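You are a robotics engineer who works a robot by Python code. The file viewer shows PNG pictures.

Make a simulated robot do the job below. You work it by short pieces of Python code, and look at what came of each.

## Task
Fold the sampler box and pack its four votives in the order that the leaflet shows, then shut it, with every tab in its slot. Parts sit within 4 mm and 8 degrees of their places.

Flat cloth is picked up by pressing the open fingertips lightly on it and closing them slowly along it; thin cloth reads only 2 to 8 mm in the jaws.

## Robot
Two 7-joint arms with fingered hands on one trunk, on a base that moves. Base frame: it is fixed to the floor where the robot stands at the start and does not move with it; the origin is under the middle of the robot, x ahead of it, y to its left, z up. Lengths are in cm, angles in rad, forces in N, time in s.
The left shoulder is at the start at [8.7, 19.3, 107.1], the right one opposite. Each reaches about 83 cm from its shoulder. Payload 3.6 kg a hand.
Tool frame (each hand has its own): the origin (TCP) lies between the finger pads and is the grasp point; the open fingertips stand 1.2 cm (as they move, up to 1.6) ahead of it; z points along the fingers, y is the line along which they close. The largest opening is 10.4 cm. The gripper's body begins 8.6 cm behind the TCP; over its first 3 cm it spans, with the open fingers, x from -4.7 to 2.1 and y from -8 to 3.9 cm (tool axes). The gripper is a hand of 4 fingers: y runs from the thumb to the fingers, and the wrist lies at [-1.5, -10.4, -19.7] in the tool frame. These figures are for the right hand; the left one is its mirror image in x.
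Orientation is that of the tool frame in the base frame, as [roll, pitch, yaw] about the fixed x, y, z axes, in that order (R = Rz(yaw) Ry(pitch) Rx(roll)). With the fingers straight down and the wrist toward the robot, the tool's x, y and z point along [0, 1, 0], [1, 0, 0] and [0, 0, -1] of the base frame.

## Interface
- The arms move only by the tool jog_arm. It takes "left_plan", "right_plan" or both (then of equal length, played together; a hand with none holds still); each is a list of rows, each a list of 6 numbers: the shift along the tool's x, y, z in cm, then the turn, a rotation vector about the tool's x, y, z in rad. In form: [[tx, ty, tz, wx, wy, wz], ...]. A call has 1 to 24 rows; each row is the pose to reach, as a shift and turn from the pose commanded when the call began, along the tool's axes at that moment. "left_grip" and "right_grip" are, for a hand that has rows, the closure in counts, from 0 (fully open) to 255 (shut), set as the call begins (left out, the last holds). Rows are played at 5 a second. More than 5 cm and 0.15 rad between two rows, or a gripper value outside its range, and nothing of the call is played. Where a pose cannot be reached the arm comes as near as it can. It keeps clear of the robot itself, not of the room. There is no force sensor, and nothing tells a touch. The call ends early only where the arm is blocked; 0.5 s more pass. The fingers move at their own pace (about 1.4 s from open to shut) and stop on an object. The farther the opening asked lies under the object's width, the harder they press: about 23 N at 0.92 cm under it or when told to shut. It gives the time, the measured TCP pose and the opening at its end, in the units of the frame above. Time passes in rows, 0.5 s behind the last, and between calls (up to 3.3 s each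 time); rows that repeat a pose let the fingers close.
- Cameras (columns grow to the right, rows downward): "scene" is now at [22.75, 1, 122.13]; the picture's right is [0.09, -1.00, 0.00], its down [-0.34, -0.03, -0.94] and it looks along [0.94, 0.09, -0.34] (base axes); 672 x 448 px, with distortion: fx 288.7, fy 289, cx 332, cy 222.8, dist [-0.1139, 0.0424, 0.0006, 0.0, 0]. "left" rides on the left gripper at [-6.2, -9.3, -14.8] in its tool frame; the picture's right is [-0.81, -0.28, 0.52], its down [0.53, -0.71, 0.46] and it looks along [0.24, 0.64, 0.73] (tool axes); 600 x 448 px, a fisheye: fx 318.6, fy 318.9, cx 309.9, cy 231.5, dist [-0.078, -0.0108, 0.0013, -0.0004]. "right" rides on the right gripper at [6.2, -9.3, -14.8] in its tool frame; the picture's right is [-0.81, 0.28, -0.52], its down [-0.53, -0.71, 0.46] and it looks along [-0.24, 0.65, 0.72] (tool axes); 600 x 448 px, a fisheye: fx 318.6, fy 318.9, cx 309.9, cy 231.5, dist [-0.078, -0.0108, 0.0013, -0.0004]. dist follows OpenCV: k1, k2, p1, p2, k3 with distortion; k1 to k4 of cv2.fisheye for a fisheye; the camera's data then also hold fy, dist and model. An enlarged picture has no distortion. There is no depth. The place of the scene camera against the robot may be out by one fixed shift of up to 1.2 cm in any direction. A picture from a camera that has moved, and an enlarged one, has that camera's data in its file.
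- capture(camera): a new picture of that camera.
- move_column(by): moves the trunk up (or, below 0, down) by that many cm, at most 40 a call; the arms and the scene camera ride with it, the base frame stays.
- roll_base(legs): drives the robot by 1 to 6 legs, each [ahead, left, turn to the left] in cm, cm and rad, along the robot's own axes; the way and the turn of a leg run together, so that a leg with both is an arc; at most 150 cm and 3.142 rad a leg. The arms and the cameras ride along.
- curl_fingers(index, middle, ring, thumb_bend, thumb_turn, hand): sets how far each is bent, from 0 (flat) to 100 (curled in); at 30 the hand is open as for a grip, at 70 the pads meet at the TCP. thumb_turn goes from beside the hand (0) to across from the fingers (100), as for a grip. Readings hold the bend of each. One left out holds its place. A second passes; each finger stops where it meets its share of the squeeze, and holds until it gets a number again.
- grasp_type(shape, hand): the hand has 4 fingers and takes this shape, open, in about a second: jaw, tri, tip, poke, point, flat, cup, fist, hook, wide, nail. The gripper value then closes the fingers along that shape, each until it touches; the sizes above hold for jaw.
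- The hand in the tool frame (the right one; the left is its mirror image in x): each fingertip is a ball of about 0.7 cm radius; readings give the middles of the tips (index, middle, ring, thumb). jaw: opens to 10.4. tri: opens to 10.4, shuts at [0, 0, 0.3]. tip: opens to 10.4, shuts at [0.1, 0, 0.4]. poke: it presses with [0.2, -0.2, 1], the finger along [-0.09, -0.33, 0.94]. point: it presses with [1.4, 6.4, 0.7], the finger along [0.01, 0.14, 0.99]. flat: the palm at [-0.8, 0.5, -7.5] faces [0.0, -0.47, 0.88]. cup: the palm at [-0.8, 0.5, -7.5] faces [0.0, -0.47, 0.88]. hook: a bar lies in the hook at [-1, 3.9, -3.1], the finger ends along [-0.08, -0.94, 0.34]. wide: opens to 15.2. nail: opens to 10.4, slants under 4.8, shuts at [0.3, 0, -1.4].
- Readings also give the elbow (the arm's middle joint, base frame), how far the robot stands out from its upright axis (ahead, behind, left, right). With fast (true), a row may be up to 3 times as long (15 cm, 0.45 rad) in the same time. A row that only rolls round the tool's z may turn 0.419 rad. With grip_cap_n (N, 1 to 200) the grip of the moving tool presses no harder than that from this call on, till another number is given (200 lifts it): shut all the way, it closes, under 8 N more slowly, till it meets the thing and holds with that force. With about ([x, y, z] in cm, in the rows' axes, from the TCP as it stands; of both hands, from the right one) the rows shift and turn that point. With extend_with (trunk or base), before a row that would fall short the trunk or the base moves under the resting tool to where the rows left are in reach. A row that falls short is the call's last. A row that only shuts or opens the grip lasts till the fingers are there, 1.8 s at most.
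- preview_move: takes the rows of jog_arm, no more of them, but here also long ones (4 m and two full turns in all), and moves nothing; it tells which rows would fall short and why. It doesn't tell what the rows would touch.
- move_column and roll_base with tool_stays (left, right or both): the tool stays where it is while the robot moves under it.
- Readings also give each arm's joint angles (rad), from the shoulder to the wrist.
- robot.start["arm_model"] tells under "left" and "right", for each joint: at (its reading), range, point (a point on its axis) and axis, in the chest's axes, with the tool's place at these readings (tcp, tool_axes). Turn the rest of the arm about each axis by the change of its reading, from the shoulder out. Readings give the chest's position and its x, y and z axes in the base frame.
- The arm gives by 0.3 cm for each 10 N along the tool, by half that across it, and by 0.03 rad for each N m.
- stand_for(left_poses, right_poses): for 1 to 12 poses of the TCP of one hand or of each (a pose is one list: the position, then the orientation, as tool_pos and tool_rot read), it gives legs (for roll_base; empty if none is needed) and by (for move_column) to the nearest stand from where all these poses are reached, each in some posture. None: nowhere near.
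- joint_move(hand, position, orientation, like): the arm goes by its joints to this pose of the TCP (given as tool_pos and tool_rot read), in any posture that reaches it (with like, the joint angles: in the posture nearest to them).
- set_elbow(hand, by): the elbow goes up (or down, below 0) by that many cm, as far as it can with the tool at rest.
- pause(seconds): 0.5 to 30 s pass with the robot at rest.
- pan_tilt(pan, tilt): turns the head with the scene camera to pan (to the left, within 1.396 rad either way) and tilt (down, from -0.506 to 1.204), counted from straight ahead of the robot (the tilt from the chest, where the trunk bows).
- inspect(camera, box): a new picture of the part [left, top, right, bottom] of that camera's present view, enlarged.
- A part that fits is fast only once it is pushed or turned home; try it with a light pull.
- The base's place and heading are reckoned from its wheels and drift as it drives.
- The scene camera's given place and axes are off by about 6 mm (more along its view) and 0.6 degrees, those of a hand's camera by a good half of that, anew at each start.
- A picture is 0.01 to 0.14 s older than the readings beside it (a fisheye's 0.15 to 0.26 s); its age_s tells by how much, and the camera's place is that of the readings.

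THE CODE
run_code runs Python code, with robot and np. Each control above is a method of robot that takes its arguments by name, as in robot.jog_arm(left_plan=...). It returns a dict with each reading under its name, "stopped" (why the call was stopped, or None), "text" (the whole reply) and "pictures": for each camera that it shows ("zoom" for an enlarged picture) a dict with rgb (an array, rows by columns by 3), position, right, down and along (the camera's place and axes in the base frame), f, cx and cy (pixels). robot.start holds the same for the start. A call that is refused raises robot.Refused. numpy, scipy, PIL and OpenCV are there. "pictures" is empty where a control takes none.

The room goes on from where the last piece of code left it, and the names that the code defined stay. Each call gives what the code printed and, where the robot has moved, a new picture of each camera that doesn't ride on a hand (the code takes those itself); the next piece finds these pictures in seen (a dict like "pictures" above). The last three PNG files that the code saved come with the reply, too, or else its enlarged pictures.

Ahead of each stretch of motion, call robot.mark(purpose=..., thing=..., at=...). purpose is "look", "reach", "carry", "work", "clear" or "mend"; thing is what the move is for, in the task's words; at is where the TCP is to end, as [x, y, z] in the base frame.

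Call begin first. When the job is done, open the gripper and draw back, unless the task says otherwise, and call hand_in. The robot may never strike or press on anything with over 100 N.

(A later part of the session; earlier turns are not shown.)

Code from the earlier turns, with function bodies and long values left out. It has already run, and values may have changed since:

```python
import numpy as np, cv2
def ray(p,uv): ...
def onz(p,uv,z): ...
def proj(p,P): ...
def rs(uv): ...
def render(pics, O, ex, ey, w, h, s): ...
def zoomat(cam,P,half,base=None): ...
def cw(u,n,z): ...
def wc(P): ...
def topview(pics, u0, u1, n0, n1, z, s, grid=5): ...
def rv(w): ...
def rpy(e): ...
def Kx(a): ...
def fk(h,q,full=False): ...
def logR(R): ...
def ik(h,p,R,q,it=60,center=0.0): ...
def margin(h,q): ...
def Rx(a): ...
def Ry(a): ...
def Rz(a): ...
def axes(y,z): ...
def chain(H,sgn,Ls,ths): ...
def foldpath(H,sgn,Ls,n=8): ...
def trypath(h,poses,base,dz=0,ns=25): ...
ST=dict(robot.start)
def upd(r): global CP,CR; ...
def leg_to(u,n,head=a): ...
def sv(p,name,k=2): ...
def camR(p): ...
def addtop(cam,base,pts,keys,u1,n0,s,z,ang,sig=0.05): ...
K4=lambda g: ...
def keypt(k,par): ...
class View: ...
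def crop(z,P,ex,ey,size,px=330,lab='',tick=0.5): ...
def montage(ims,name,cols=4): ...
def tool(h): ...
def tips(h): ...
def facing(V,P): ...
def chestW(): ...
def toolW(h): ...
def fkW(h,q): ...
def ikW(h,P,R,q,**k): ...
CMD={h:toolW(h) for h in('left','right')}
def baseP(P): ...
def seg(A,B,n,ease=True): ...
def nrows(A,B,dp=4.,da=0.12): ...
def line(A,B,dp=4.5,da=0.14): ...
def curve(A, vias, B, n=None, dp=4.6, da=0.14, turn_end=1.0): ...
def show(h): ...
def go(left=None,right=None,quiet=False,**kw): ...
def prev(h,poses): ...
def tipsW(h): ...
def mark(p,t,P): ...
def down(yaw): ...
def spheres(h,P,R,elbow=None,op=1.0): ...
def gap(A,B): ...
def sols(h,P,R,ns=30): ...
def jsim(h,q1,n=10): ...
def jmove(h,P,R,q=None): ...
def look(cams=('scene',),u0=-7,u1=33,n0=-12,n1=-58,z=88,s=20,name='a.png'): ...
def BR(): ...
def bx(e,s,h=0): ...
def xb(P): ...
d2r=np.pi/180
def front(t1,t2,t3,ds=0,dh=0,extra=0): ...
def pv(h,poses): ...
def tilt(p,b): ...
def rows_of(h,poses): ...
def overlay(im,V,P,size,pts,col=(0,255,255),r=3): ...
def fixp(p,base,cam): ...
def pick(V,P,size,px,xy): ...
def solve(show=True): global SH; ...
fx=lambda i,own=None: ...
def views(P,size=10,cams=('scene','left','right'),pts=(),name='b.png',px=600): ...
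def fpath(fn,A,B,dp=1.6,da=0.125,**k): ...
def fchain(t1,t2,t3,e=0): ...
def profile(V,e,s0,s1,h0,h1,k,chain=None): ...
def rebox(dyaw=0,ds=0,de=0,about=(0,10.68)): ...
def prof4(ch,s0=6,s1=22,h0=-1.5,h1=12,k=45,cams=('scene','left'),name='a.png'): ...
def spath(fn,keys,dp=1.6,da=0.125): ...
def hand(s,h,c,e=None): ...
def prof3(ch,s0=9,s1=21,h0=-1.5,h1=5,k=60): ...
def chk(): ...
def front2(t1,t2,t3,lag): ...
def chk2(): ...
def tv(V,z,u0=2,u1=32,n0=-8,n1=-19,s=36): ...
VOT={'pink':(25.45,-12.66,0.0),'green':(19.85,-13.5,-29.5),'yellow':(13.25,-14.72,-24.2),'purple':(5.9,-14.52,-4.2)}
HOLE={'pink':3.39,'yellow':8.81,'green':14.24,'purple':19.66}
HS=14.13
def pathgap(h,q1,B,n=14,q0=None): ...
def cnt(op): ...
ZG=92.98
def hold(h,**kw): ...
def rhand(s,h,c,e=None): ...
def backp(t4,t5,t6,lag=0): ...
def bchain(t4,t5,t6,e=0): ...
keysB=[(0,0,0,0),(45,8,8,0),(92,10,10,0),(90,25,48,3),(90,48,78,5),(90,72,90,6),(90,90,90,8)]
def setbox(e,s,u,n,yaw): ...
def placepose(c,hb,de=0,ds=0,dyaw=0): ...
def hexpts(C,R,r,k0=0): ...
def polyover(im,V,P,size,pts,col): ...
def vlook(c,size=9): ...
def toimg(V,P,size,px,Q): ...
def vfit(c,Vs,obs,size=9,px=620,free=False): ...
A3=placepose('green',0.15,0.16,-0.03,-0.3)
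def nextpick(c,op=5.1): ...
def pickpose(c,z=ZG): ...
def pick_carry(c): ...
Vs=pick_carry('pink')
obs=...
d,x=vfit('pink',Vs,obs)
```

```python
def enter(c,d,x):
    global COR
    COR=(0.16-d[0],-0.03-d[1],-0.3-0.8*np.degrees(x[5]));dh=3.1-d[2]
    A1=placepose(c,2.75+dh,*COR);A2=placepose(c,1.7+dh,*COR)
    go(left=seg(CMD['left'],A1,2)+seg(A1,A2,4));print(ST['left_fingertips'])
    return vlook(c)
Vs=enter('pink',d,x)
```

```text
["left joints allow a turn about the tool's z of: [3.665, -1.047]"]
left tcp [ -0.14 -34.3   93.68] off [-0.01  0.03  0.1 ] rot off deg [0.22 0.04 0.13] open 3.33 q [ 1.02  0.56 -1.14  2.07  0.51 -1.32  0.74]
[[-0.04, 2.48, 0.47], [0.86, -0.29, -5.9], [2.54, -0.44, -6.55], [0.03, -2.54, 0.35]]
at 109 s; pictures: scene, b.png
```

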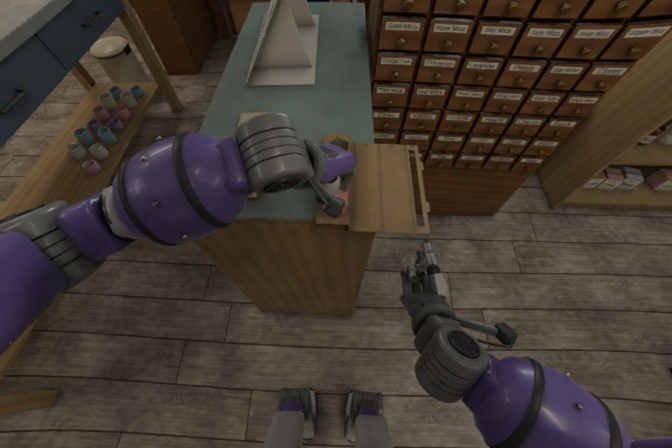

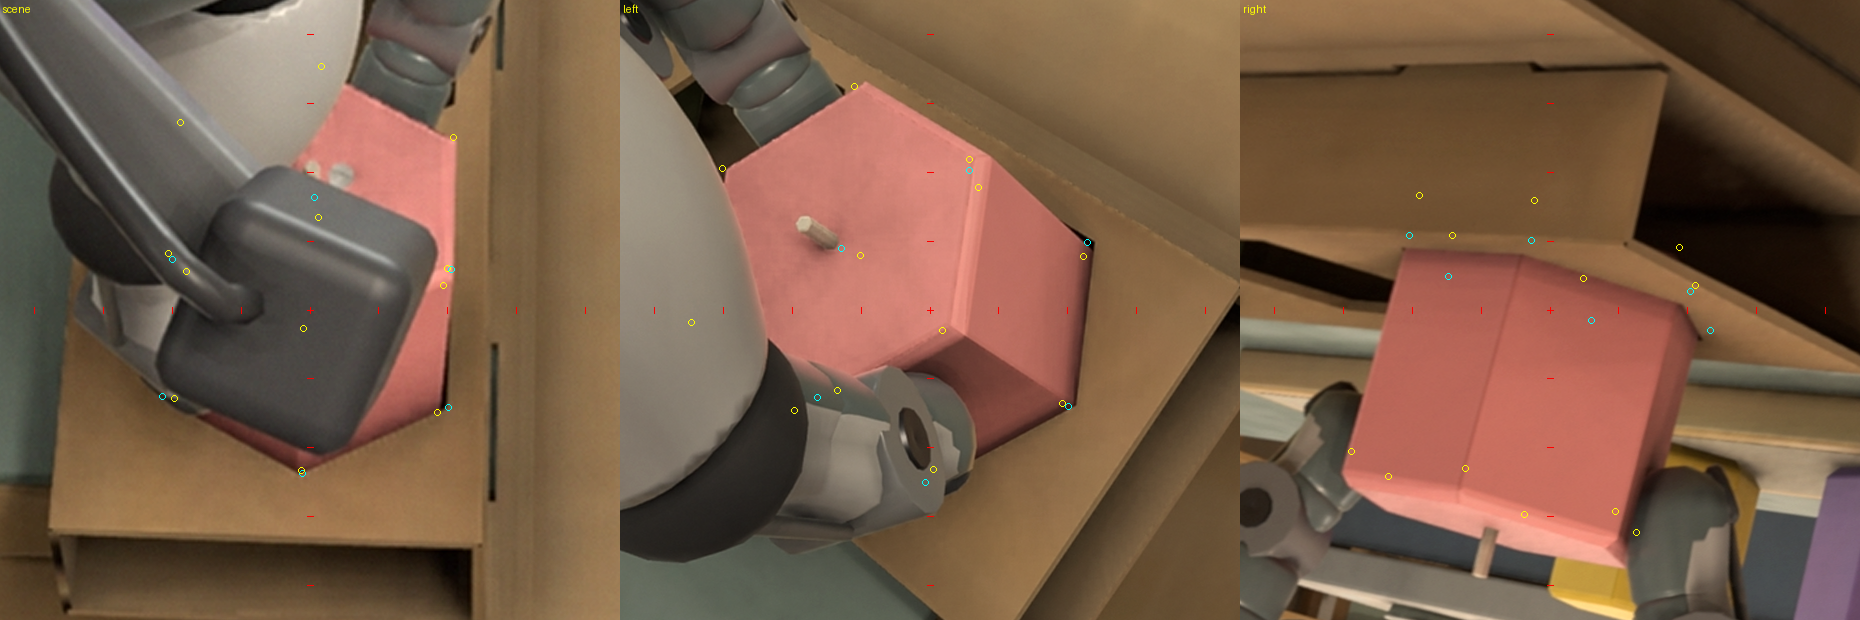

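```python
def finish(c):
    A3=placepose(c,0.15,*COR)
    go(left=seg(CMD['left'],A3,3))
    mark('clear',c+' votive',A3[0]+[0,0,3])
    hold('left',left_grip=cnt(5.0))
    return views(bx(HOLE[c],HS,3),size=9)
Vs=finish('pink')
Vs=nextpick('purple')
```

```text
["left joints allow a turn about the tool's z of: [3.665, -1.047]"]
left tcp [ -0.12 -34.41  92.11] off [ 0.02 -0.08  0.01] rot off deg [0.22 0.04 0.13] open 3.32 q [ 0.99  0.56 -1.16  2.05  0.48 -1.29  0.73]
left tcp [ -0.12 -34.4   92.11] off [ 0.02 -0.07  0.01] rot off deg [0.13 0.1  0.13] open 4.87 q [ 0.99  0.56 -1.15  2.05  0.48 -1.29  0.73]
[[0.05, 3.16, 0.38], [0.9, -0.5, -4.79], [2.49, -0.66, -5.62], [0.0, -3.35, 0.28]] 111.5
["left joints allow a turn about the tool's z of: [3.665, -2.094]"]
left tcp [  5.92 -14.35  96.04] off [0.04 0.16 0.06] rot off deg [-0.12 -0.03  0.03] open 4.93 q [ 0.96  0.96 -0.9   2.05  0.63 -1.25  0.89]
at 114 s; pictures: scene, b.png, a.png
```

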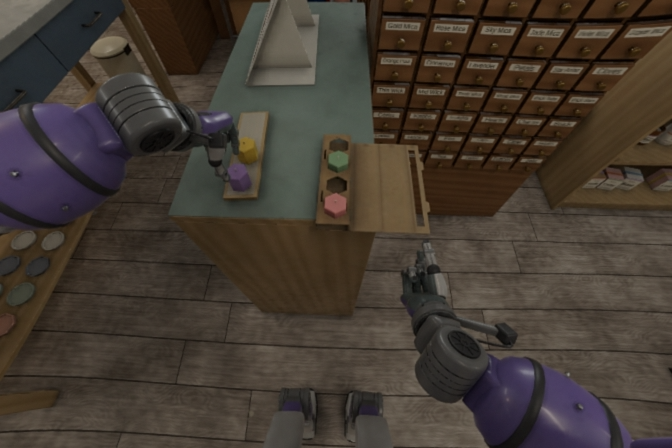

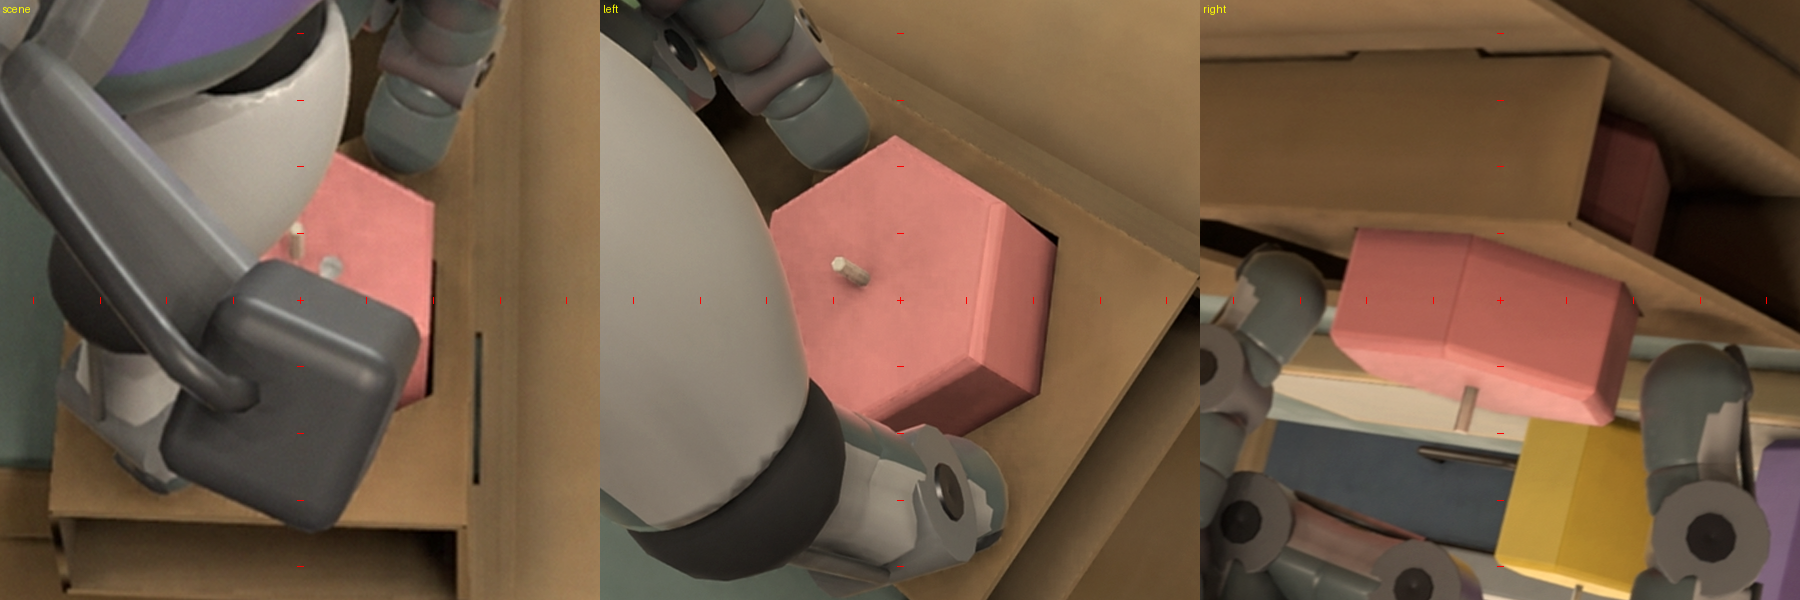

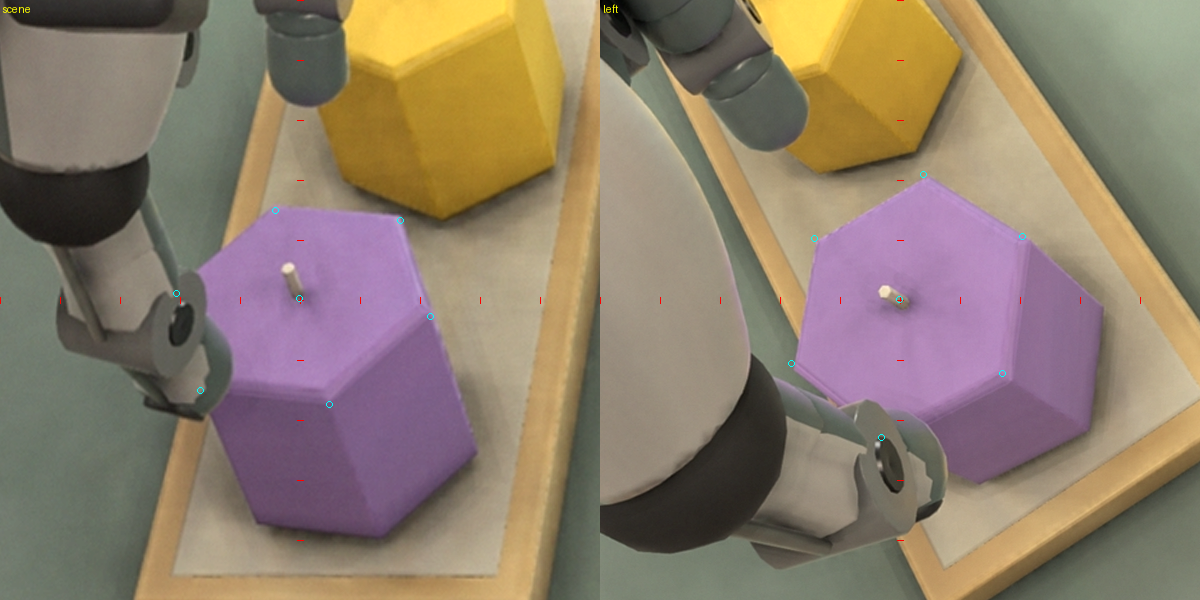

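```python
rebox(0,-0.04,-0.03)
Vs=pick_carry('purple')
```

```text
["left joints allow a turn about the tool's z of: [3.491, -1.047]"]
left tcp [  5.7  -14.42  92.92] off [-0.18  0.1  -0.06] rot off deg [-0.05  0.1   0.08] open 4.93 q [ 0.9   0.94 -0.92  2.    0.56 -1.19  0.89]
left tcp [  5.72 -14.4   92.93] off [-0.16  0.11 -0.05] rot off deg [-0.06 -0.03  0.08] open 3.29 q [ 0.9   0.94 -0.92  2.    0.56 -1.19  0.89]
[[-0.01, 2.35, 0.4], [0.72, -0.41, -5.16], [2.47, -0.67, -6.06], [0.01, -2.6, 0.3]] 117.0
["left joints allow a turn about the tool's z of: [1.222, -1.92]"]
left tcp [ 16.07 -34.48  94.98] off [ 0.06 -0.11 -0.07] rot off deg [ 0.07 -0.    0.07] open 3.21 q [ 1.24  0.34 -1.06  1.4   0.74 -1.11  0.37]
at 120 s; pictures: scene, b.png
```

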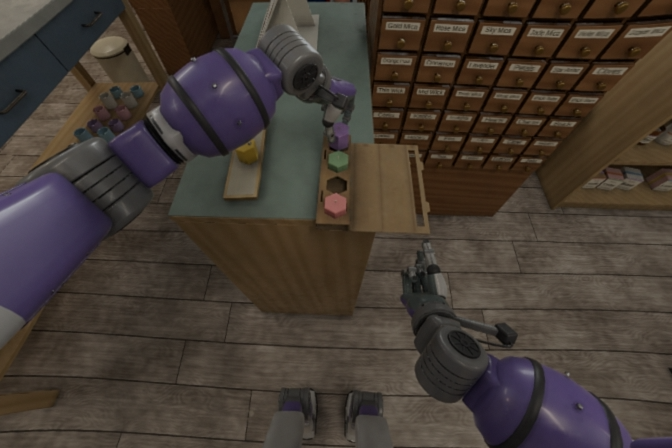

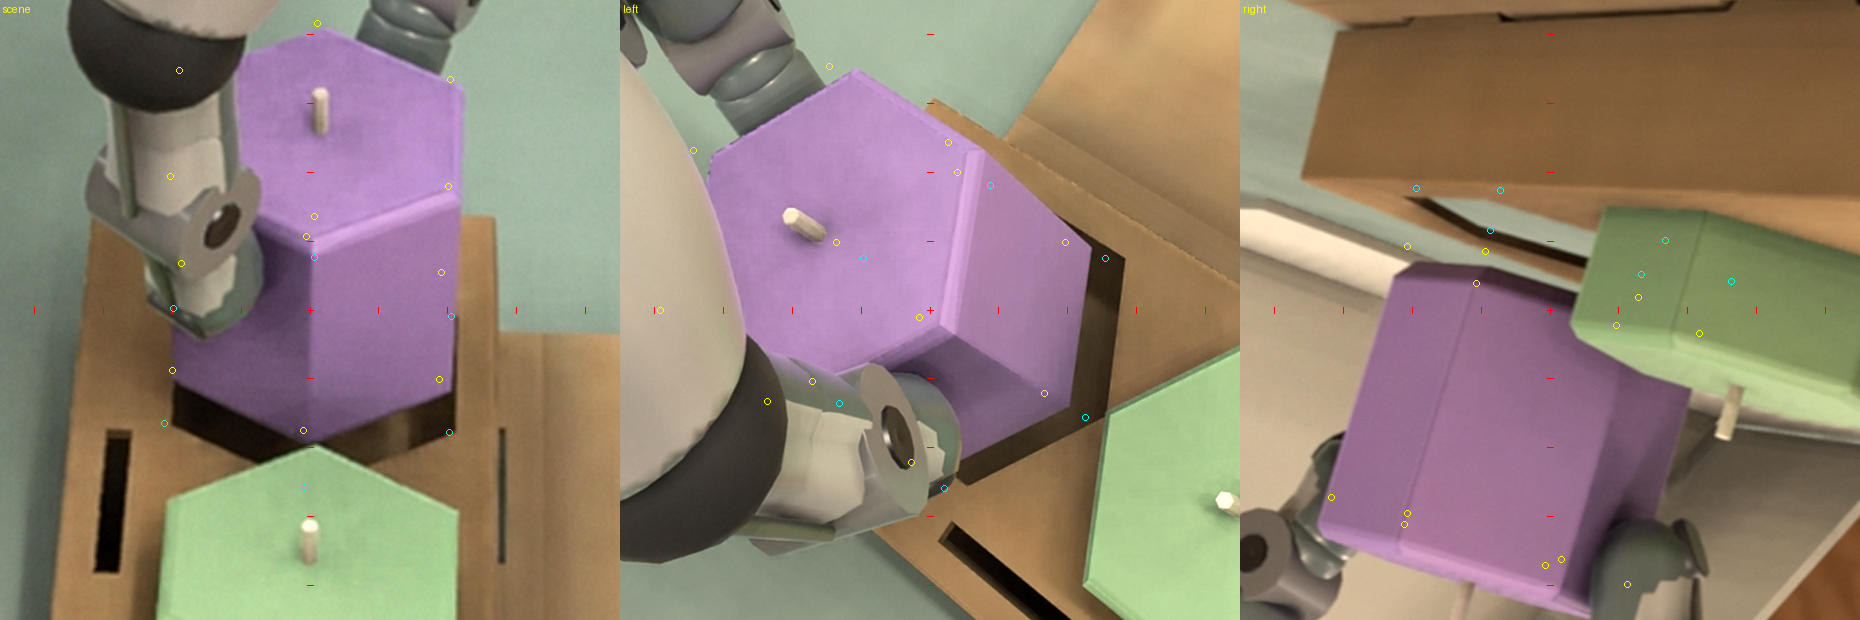

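```python
obs=[(0,'h',(171,424)),(0,'h',(456,433)),(0,'b',(310,444)),(0,'b',(452,389)),(0,'b',(172,381)),(0,'t',(312,251)),(0,'t',(460,203)),(0,'t',(464,91)),(0,'w',(321,133)),
(1,'h',(506,258)),(1,'h',(486,417)),(1,'h',(346,487)),(1,'b',(472,249)),(1,'b',(450,406)),(1,'t',(365,150)),(1,'t',(335,331)),(1,'w',(199,236)),
(2,'h',(164,197)),(2,'h',(246,199)),(2,'b',(154,276)),(2,'b',(235,281)),(2,'t',(78,522)),(2,'t',(160,538)),(2,'t',(322,586))]
d,x=vfit('purple',Vs,obs)
if np.abs(d[:2]).max()<0.3:Vs=enter('purple',d,x)
```

```text
cost 48.4 bottom vs hole (e,s), h [ 0.02 -0.11  3.16] tilt/yaw deg [ 0.09 -1.33  0.17] R,H [2.3 4.1] hole shift [-0.02  0.16] 0.07 cam [ 0.07  0.5  12.05  7.6  -4.63 12.39]
["left joints allow a turn about the tool's z of: [1.222, -1.745]"]
left tcp [ 16.07 -34.45  93.57] off [ 0.08  0.03 -0.03] rot off deg [ 0.08 -0.09 -0.25] open 3.34 q [ 1.22  0.34 -1.06  1.38  0.73 -1.08  0.36]
[[-0.01, 2.35, 0.4], [0.81, -0.37, -5.83], [2.6, -0.54, -6.44], [-0.03, -2.57, 0.3]]
at 121 s; pictures: scene, b.png
```

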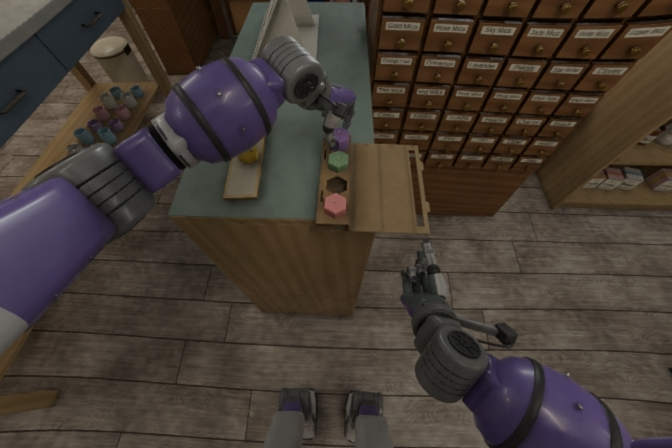

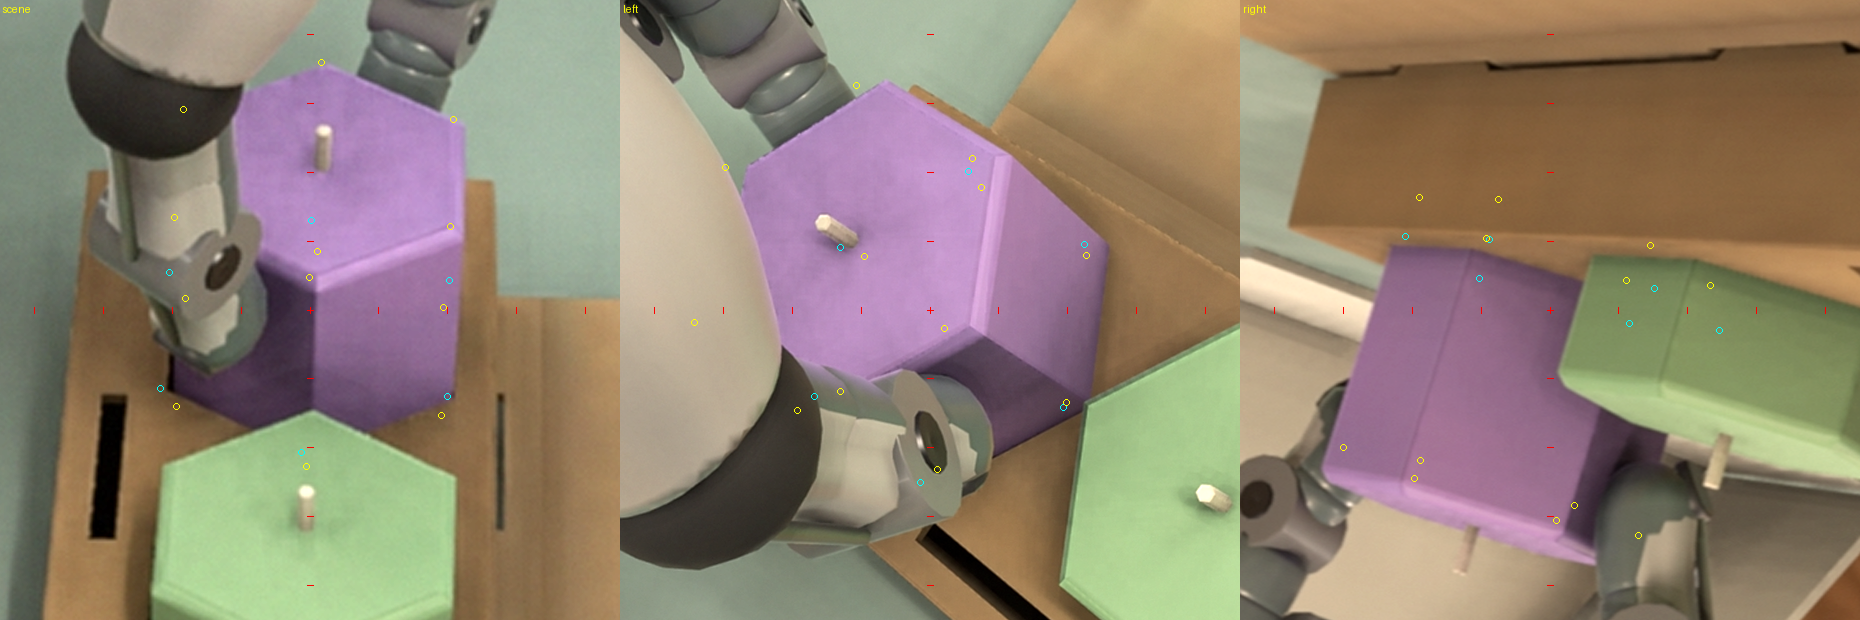

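```python
def finish(c,op=4.6):
    A3=placepose(c,0.15,*COR)
    go(left=seg(CMD['left'],A3,3))
    mark('clear',c+' votive',A3[0]+[0,0,3])
    hold('left',left_grip=cnt(op))
    return views(bx(HOLE[c],HS,3),size=9)
Vs=finish('purple')
```

```text
["left joints allow a turn about the tool's z of: [1.047, -1.745]"]
left tcp [ 15.98 -34.43  92.22] off [-0.02  0.06  0.12] rot off deg [ 0.08 -0.09 -0.19] open 3.34 q [ 1.2   0.33 -1.07  1.35  0.72 -1.05  0.35]
left tcp [ 16.1  -34.45  91.91] off [ 0.11  0.03 -0.19] rot off deg [ 0.08 -0.09 -0.19] open 4.61 q [ 1.2   0.33 -1.07  1.35  0.72 -1.05  0.35]
[[0.03, 3.05, 0.37], [0.75, -0.44, -4.79], [2.51, -0.7, -5.59], [0.0, -3.12, 0.32]] 123.7
at 124 s; pictures: scene, b.png
```

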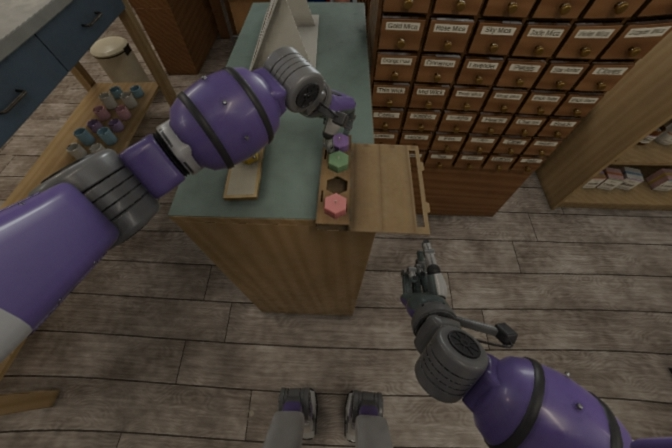

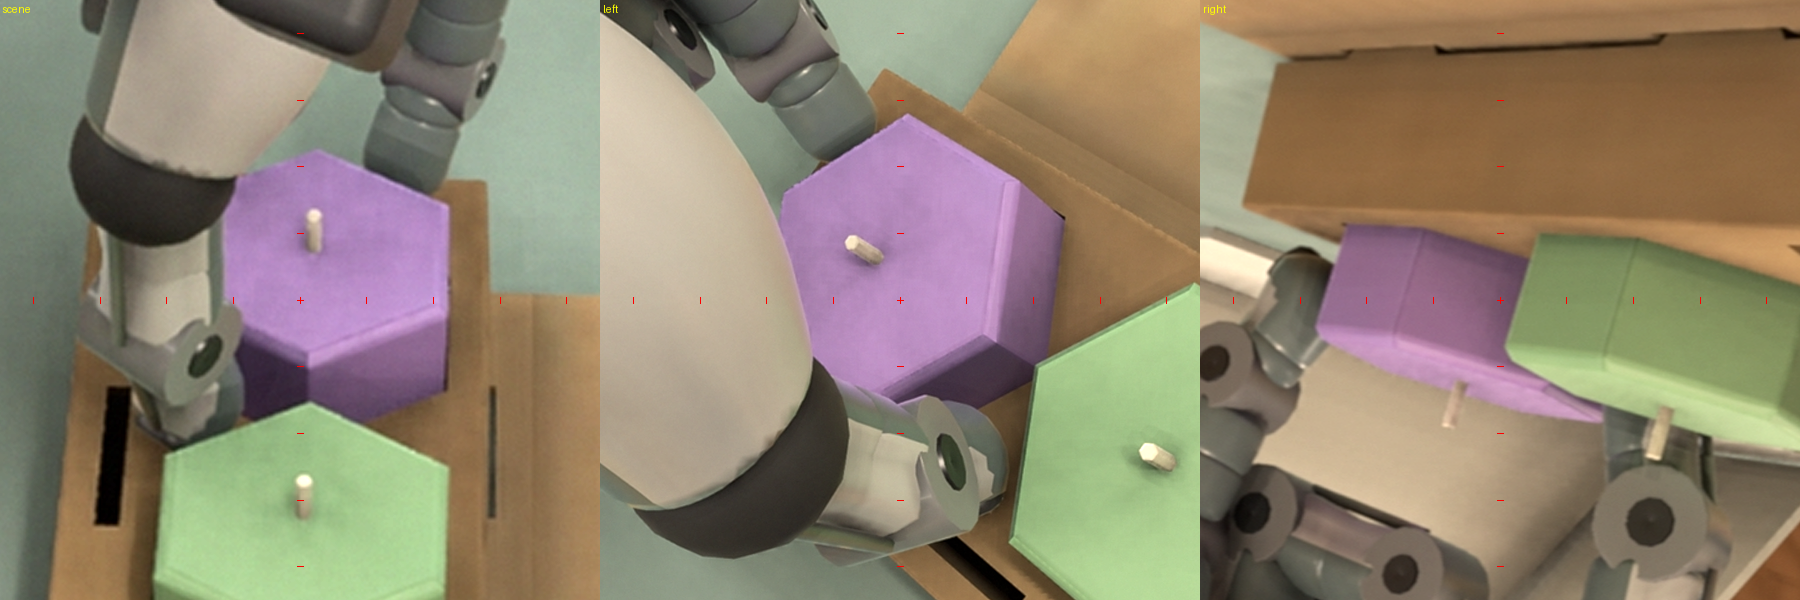

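```python
c='yellow';A=CMD['left'];Pk=pickpose(c);Ph=(Pk[0]+[0,0,3.0],Pk[1]);up=(A[0]+[0,0,2.6],A[1])
go(left=seg(A,up,2),quiet=True)
mark('reach','yellow votive',Pk[0])
go(left=curve(up,[up[0]+[0,0,2.5],Ph[0]+[0,0,2]],Ph,dp=4.2),left_grip=cnt(5.2))
u,n,y=VOT[c]
Vs=views([u,n,93],size=10,cams=('scene','left'),pts=[[u,n,93.03]]+[np.r_[np.array([u,n])+2.3*np.array([np.cos(t),np.sin(t)]),92.88] for t in (np.arange(6)*60+30+y)*d2r],name='a.png')
look(('scene',),u0=-6,u1=22,n0=-27,n1=-42,z=90.53,s=30,name='b.png')
```

```text
["left joints allow a turn about the tool's z of: [1.222, -1.745]"]
["left joints allow a turn about the tool's z of: [1.571, -2.793]"]
left tcp [ 13.34 -14.78  95.99] off [ 0.11 -0.06  0.01] rot off deg [-0.01 -0.16 -0.37] open 5.05 q [ 1.12  0.84 -0.93  1.65  0.97 -1.03  0.25]
at 127 s; pictures: scene, a.png, b.png
```

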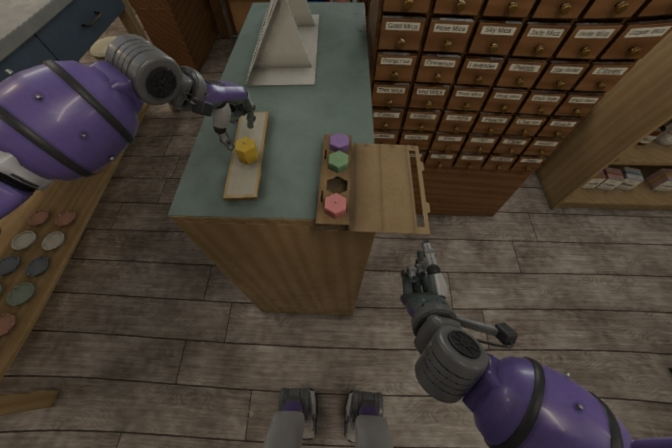

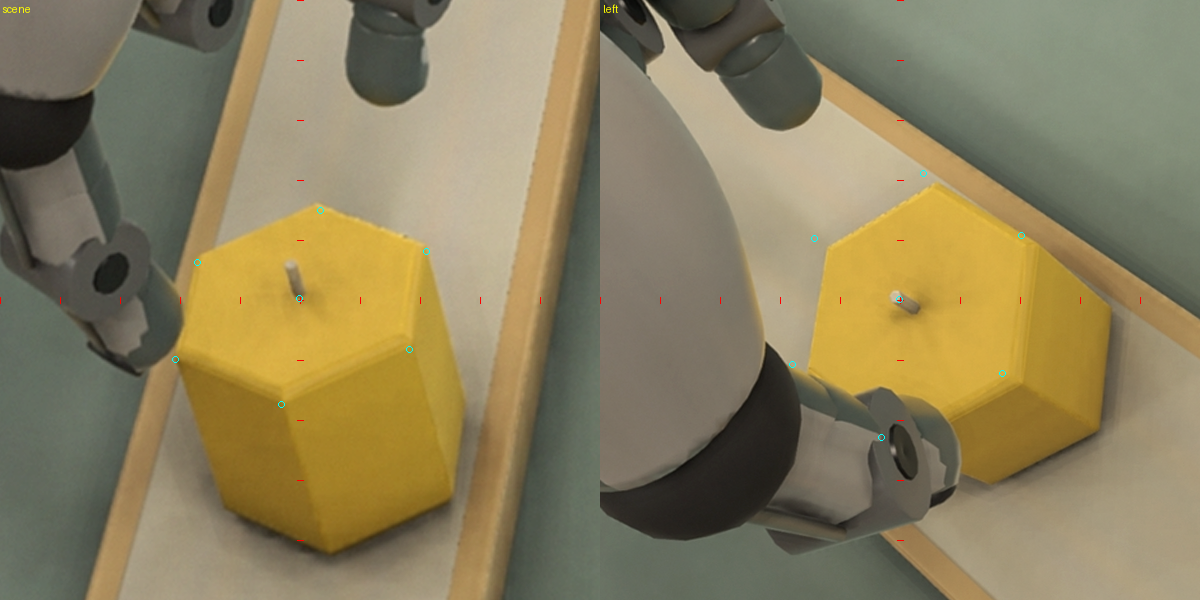

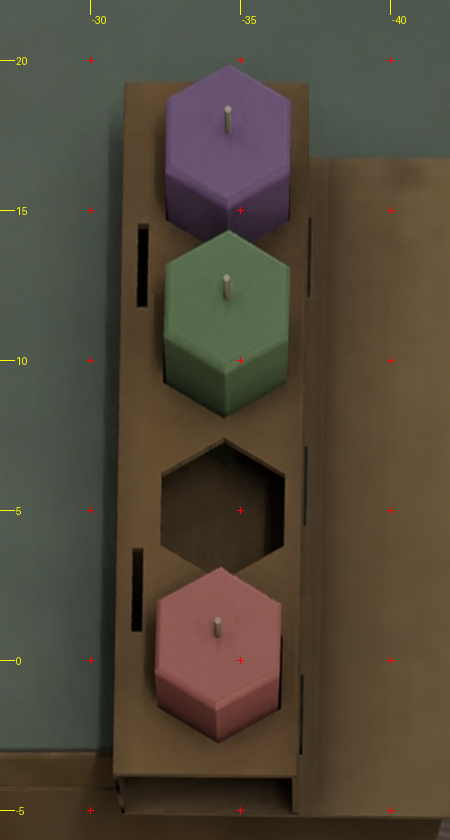

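```python
setbox(8.81,HS,5.0,-34.42,-0.91)
Vs=pick_carry('yellow')
```

```text
["left joints allow a turn about the tool's z of: [1.571, -2.618]"]
left tcp [ 13.3  -14.6   92.93] off [ 0.07  0.11 -0.05] rot off deg [-0.01 -0.03  0.2 ] open 5.05 q [ 1.07  0.82 -0.94  1.61  0.93 -0.98  0.25]
left tcp [ 13.32 -14.61  92.97] off [ 0.09  0.11 -0.01] rot off deg [-0.06 -0.14  0.2 ] open 3.59 q [ 1.07  0.82 -0.94  1.62  0.93 -0.98  0.25]
[[-0.08, 2.52, 0.36], [0.78, -0.44, -5.26], [2.41, -0.65, -6.08], [0.0, -2.53, 0.32]] 129.4
["left joints allow a turn about the tool's z of: [3.316, -1.047]"]
left tcp [  4.99 -34.13  94.86] off [-0.13  0.24 -0.19] rot off deg [ 0.21 -0.09 -0.01] open 3.56 q [ 1.09  0.51 -1.09  1.91  0.6  -1.28  0.63]
at 132 s; pictures: scene, b.png
```

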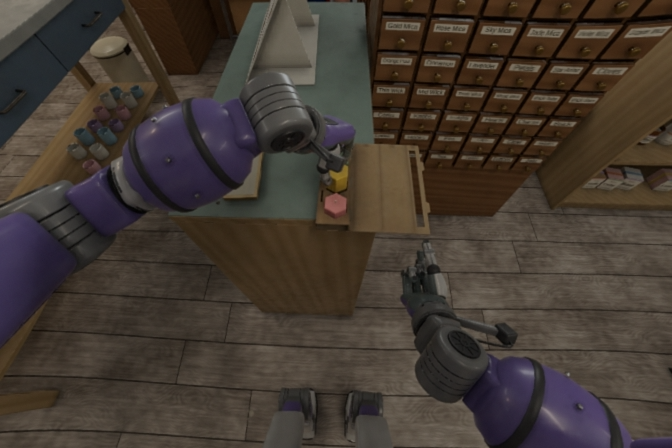

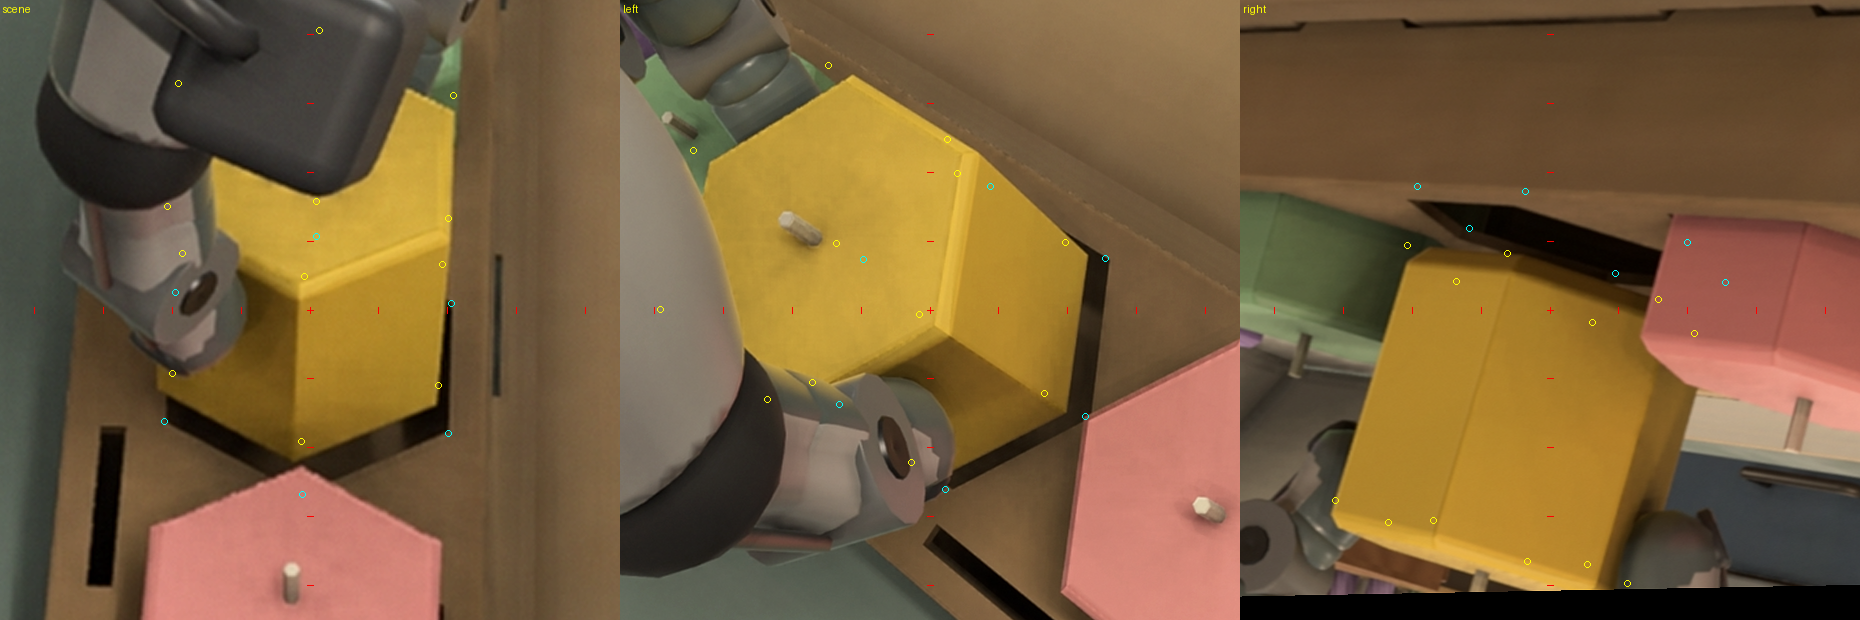

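```python
obs=[(0,'h',(164,421)),(0,'h',(447,433)),(0,'b',(293,464)),(0,'b',(436,404)),(0,'b',(156,392)),(0,'t',(299,299)),(0,'t',(447,244)),(0,'t',(454,113)),
(1,'h',(489,258)),(1,'h',(470,417)),(1,'b',(468,256)),(1,'b',(446,412)),(1,'t',(360,155)),(1,'t',(331,336)),(1,'w',(196,240)),
(2,'h',(167,199)),(2,'h',(277,206)),(2,'b',(166,262)),(2,'b',(274,268)),(2,'t',(91,513)),(2,'t',(195,535)),(2,'t',(360,585))]
d,x=vfit('yellow',Vs,obs)
if np.abs(d[:2]).max()<0.35:Vs=enter('yellow',d,x)
```

```text
cost 12.9 bottom vs hole (e,s), h [-0.14 -0.12  3.14] tilt/yaw deg [ 0.96 -1.06  0.09] R,H [2.3  4.09] hole shift [-0.   -0.02] -0.05 cam [ -0.26  -0.36   5.69  -0.82 -13.29  13.29]
["left joints allow a turn about the tool's z of: [3.142, -1.222]"]
left tcp [  5.34 -34.43  93.52] off [ 0.07  0.06 -0.09] rot off deg [ 0.21 -0.09  0.07] open 3.5 q [ 1.07  0.5  -1.1   1.87  0.58 -1.25  0.63]
[[0.05, 2.38, 0.34], [0.79, -0.24, -5.96], [2.49, -0.45, -6.54], [-0.13, -2.48, 0.3]]
at 134 s; pictures: scene, b.png
```

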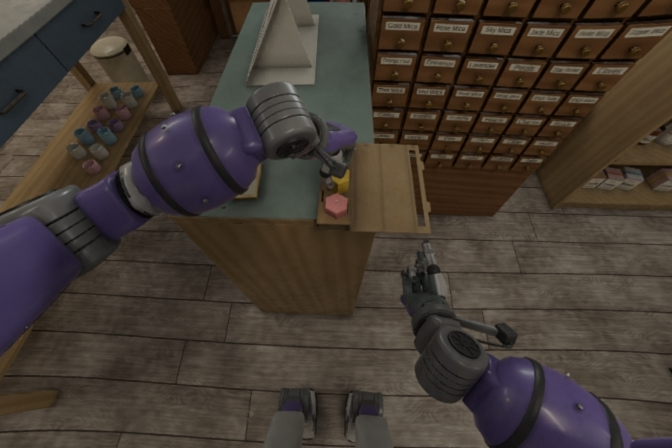

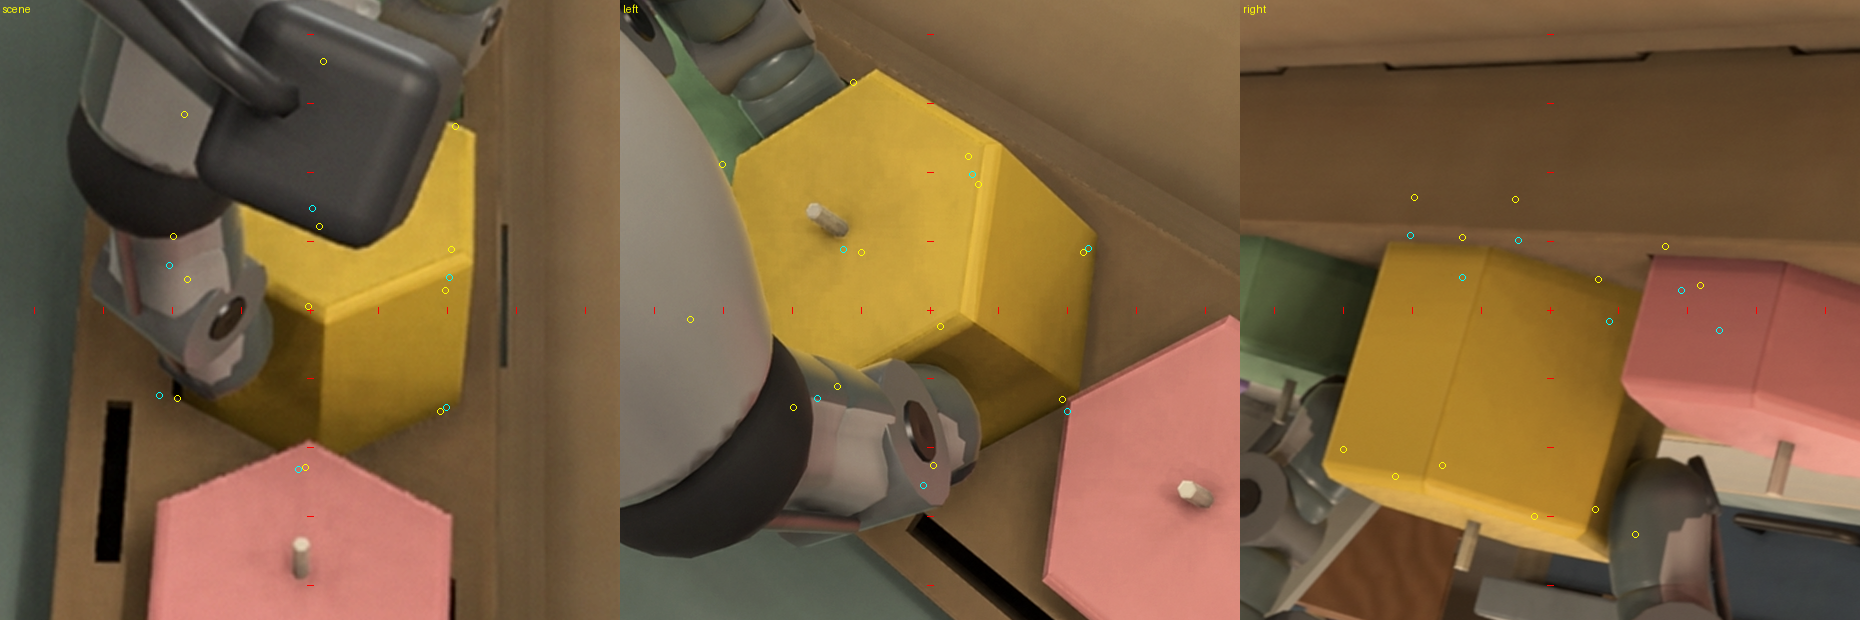

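```python
COR=(COR[0],COR[1]-0.03,COR[2])
Vs=finish('yellow',4.5)
```

```text
["left joints allow a turn about the tool's z of: [2.618, -1.222]"]
left tcp [  5.34 -34.5   91.98] off [ 0.07 -0.04 -0.12] rot off deg [ 0.21 -0.09  0.07] open 3.51 q [ 1.06  0.5  -1.13  1.84  0.56 -1.2   0.64]
left tcp [  5.34 -34.48  92.  ] off [ 0.08 -0.02 -0.1 ] rot off deg [ 0.18 -0.15  0.07] open 4.45 q [ 1.06  0.5  -1.13  1.84  0.56 -1.2   0.64]
[[0.07, 2.92, 0.35], [0.82, -0.54, -4.97], [2.57, -0.76, -5.81], [-0.1, -3.06, 0.31]] 136.2
at 136 s; pictures: scene, b.png
```

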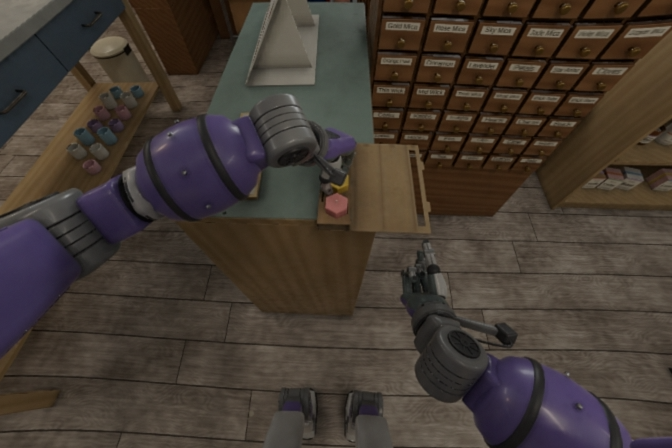

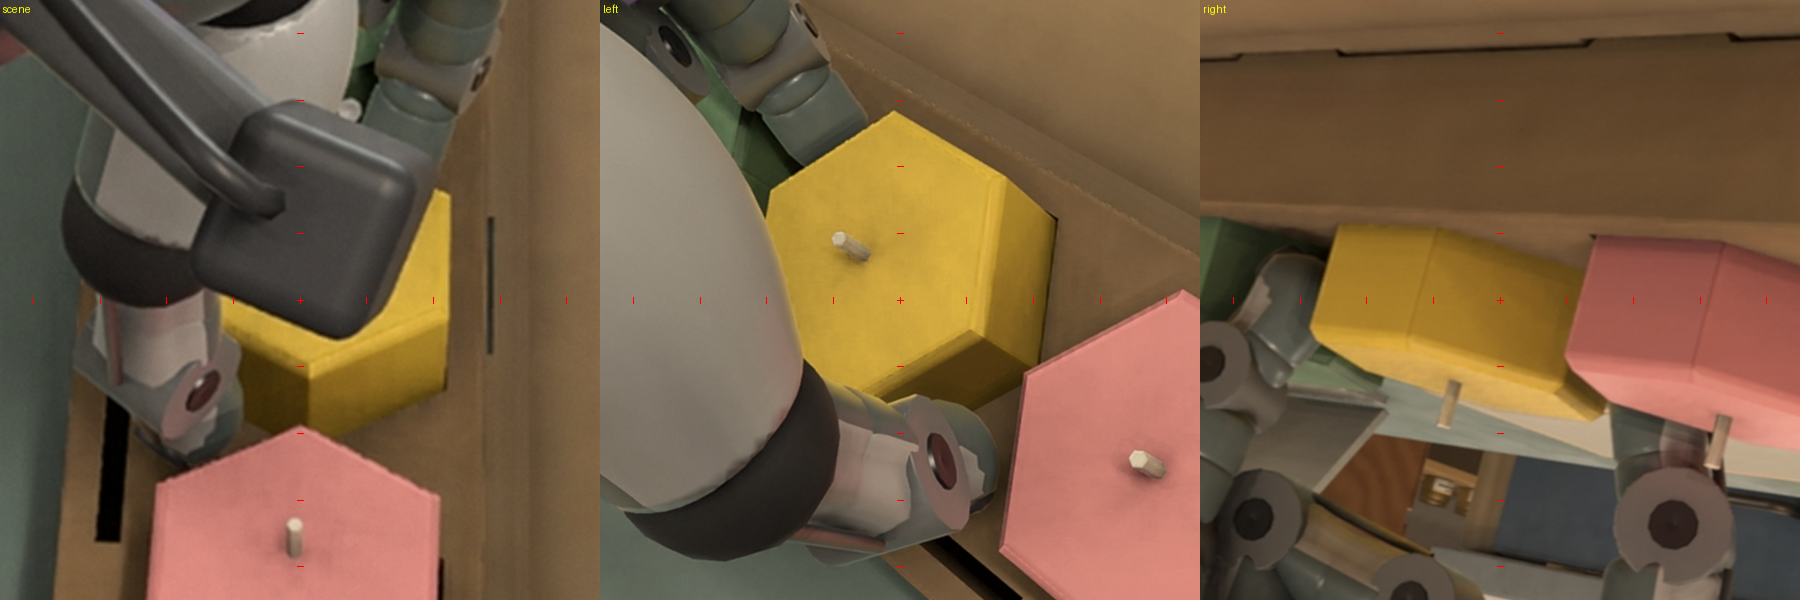

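```python
rebox(0,0.14,0.04)
def holdL(lean,yaw=0,h=4.1+0.7-0.25):
    R=BR()@down(yaw*d2r)@Ry(-lean*d2r);return bx(11.55,12.9,h)-R@[0,-0.07,0.5],R
for lean in(25,35,45):
    P,R=holdL(lean);print(lean,R[:,2],end=' ')
    q,e=ikW('left',P,R,ST['left_joint angles'],center=1.0);SL=spheres('left',P,R,fkW('left',q)[2][3],0.45);print(q,round(e,3))
    for k in keysB[1:5]:
        ch=bchain(*k[:3]);pan=np.array([np.r_[a_*(1-t)+b_*t+BR()@[e_,0,0],0.1] for a_,b_ in zip(ch[1:],ch[2:]) for t in np.linspace(0,1.15,6) for e_ in np.linspace(0,23,16)])
        print('   ',k,gap(SL,spheres('right',*backp(*k),None,0)),gap(SL,pan))
```

```text
25 [-0.01 -0.42 -0.91] [ 0.95  0.58 -1.    1.85  0.52 -1.06  1.2 ] 0.0
    (45, 8, 8, 0) (np.float64(12.5), 16, 11) (np.float64(5.7), 2, 10)
    (92, 10, 10, 0) (np.float64(5.3), 12, 9) (np.float64(3.1), 2, 74)
    (90, 25, 48, 3) (np.float64(3.1), 16, 5) (np.float64(0.4), 0, 281)
    (90, 48, 78, 5) (np.float64(2.1), 15, 5) (np.float64(-0.8), 1, 234)
35 [-0.01 -0.57 -0.82] [ 0.83  0.6  -0.87  1.83  0.61 -0.89  1.12] 0.0
    (45, 8, 8, 0) (np.float64(14.1), 16, 12) (np.float64(5.8), 2, 10)
    (92, 10, 10, 0) (np.float64(6.5), 12, 9) (np.float64(3.2), 2, 74)
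    (90, 25, 48, 3) (np.float64(5.0), 12, 2) (np.float64(1.7), 0, 281)
    (90, 48, 78, 5) (np.float64(2.5), 12, 5) (np.float64(-0.6), 1, 250)
45 [-0.01 -0.71 -0.71] [ 0.74  0.61 -0.79  1.78  0.76 -0.71  1.03] 0.0
    (45, 8, 8, 0) (np.float64(14.4), 9, 9) (np.float64(5.9), 2, 10)
    (92, 10, 10, 0) (np.float64(7.4), 11, 9) (np.float64(3.3), 2, 74)
    (90, 25, 48, 3) (np.float64(5.9), 11, 9) (np.float64(2.9), 11, 276)
    (90, 48, 78, 5) (np.float64(3.2), 16, 8) (np.float64(-0.6), 1, 282)
at 136 s; pictures: none, as the robot has not moved
```

```python
A=CMD['left'];up=(A[0]+[0,0,2.8],A[1]);HL=holdL(40);HLh=(HL[0]+[0,0.3,1.3],HL[1])
mark('reach','steady the sampler box on its votives',HL[0])
go(left=seg(A,up,2)+curve(up,[up[0]+[0.5,1,1.2]],HLh));print(xb(tipsW('left')))
look(('scene','right'),u0=-9,u1=22,n0=-28,n1=-55,z=88.12,s=30,name='a.png')
print(bx(0,32.27),bx(23.05,32.27),bx(0,29.9),tipsW('right'))
Vs=views(bx(11.5,13.3,4.5),size=12,cams=('scene','left'),pts=[bx(8.81,HS,4.1),bx(14.24,HS,4.1)])
```

```text
["left joints allow a turn about the tool's z of: [0.349, -2.618]"]
left tcp [  7.93 -32.66  94.36] off [0.06 0.1  0.01] rot off deg [-0.11 -0.07  0.12] open 4.46 q [ 0.77  0.61 -0.78  1.84  0.68 -0.84  1.07]
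[[14.59 12.35  5.93]
 [11.36  8.49  9.3 ]
 [10.96  6.66  8.93]
 [ 8.68 12.33  5.99]]
[ -4.06 -52.56  88.12] [ 18.99 -52.92  88.12] [ -4.02 -50.19  88.12] [[ -7.2  -50.88  85.96]
 [-12.39 -49.88  88.31]
 [-13.06 -48.38  88.69]
 [ -7.3  -50.85  90.15]]
at 139 s; pictures: scene, a.png, b.png
```

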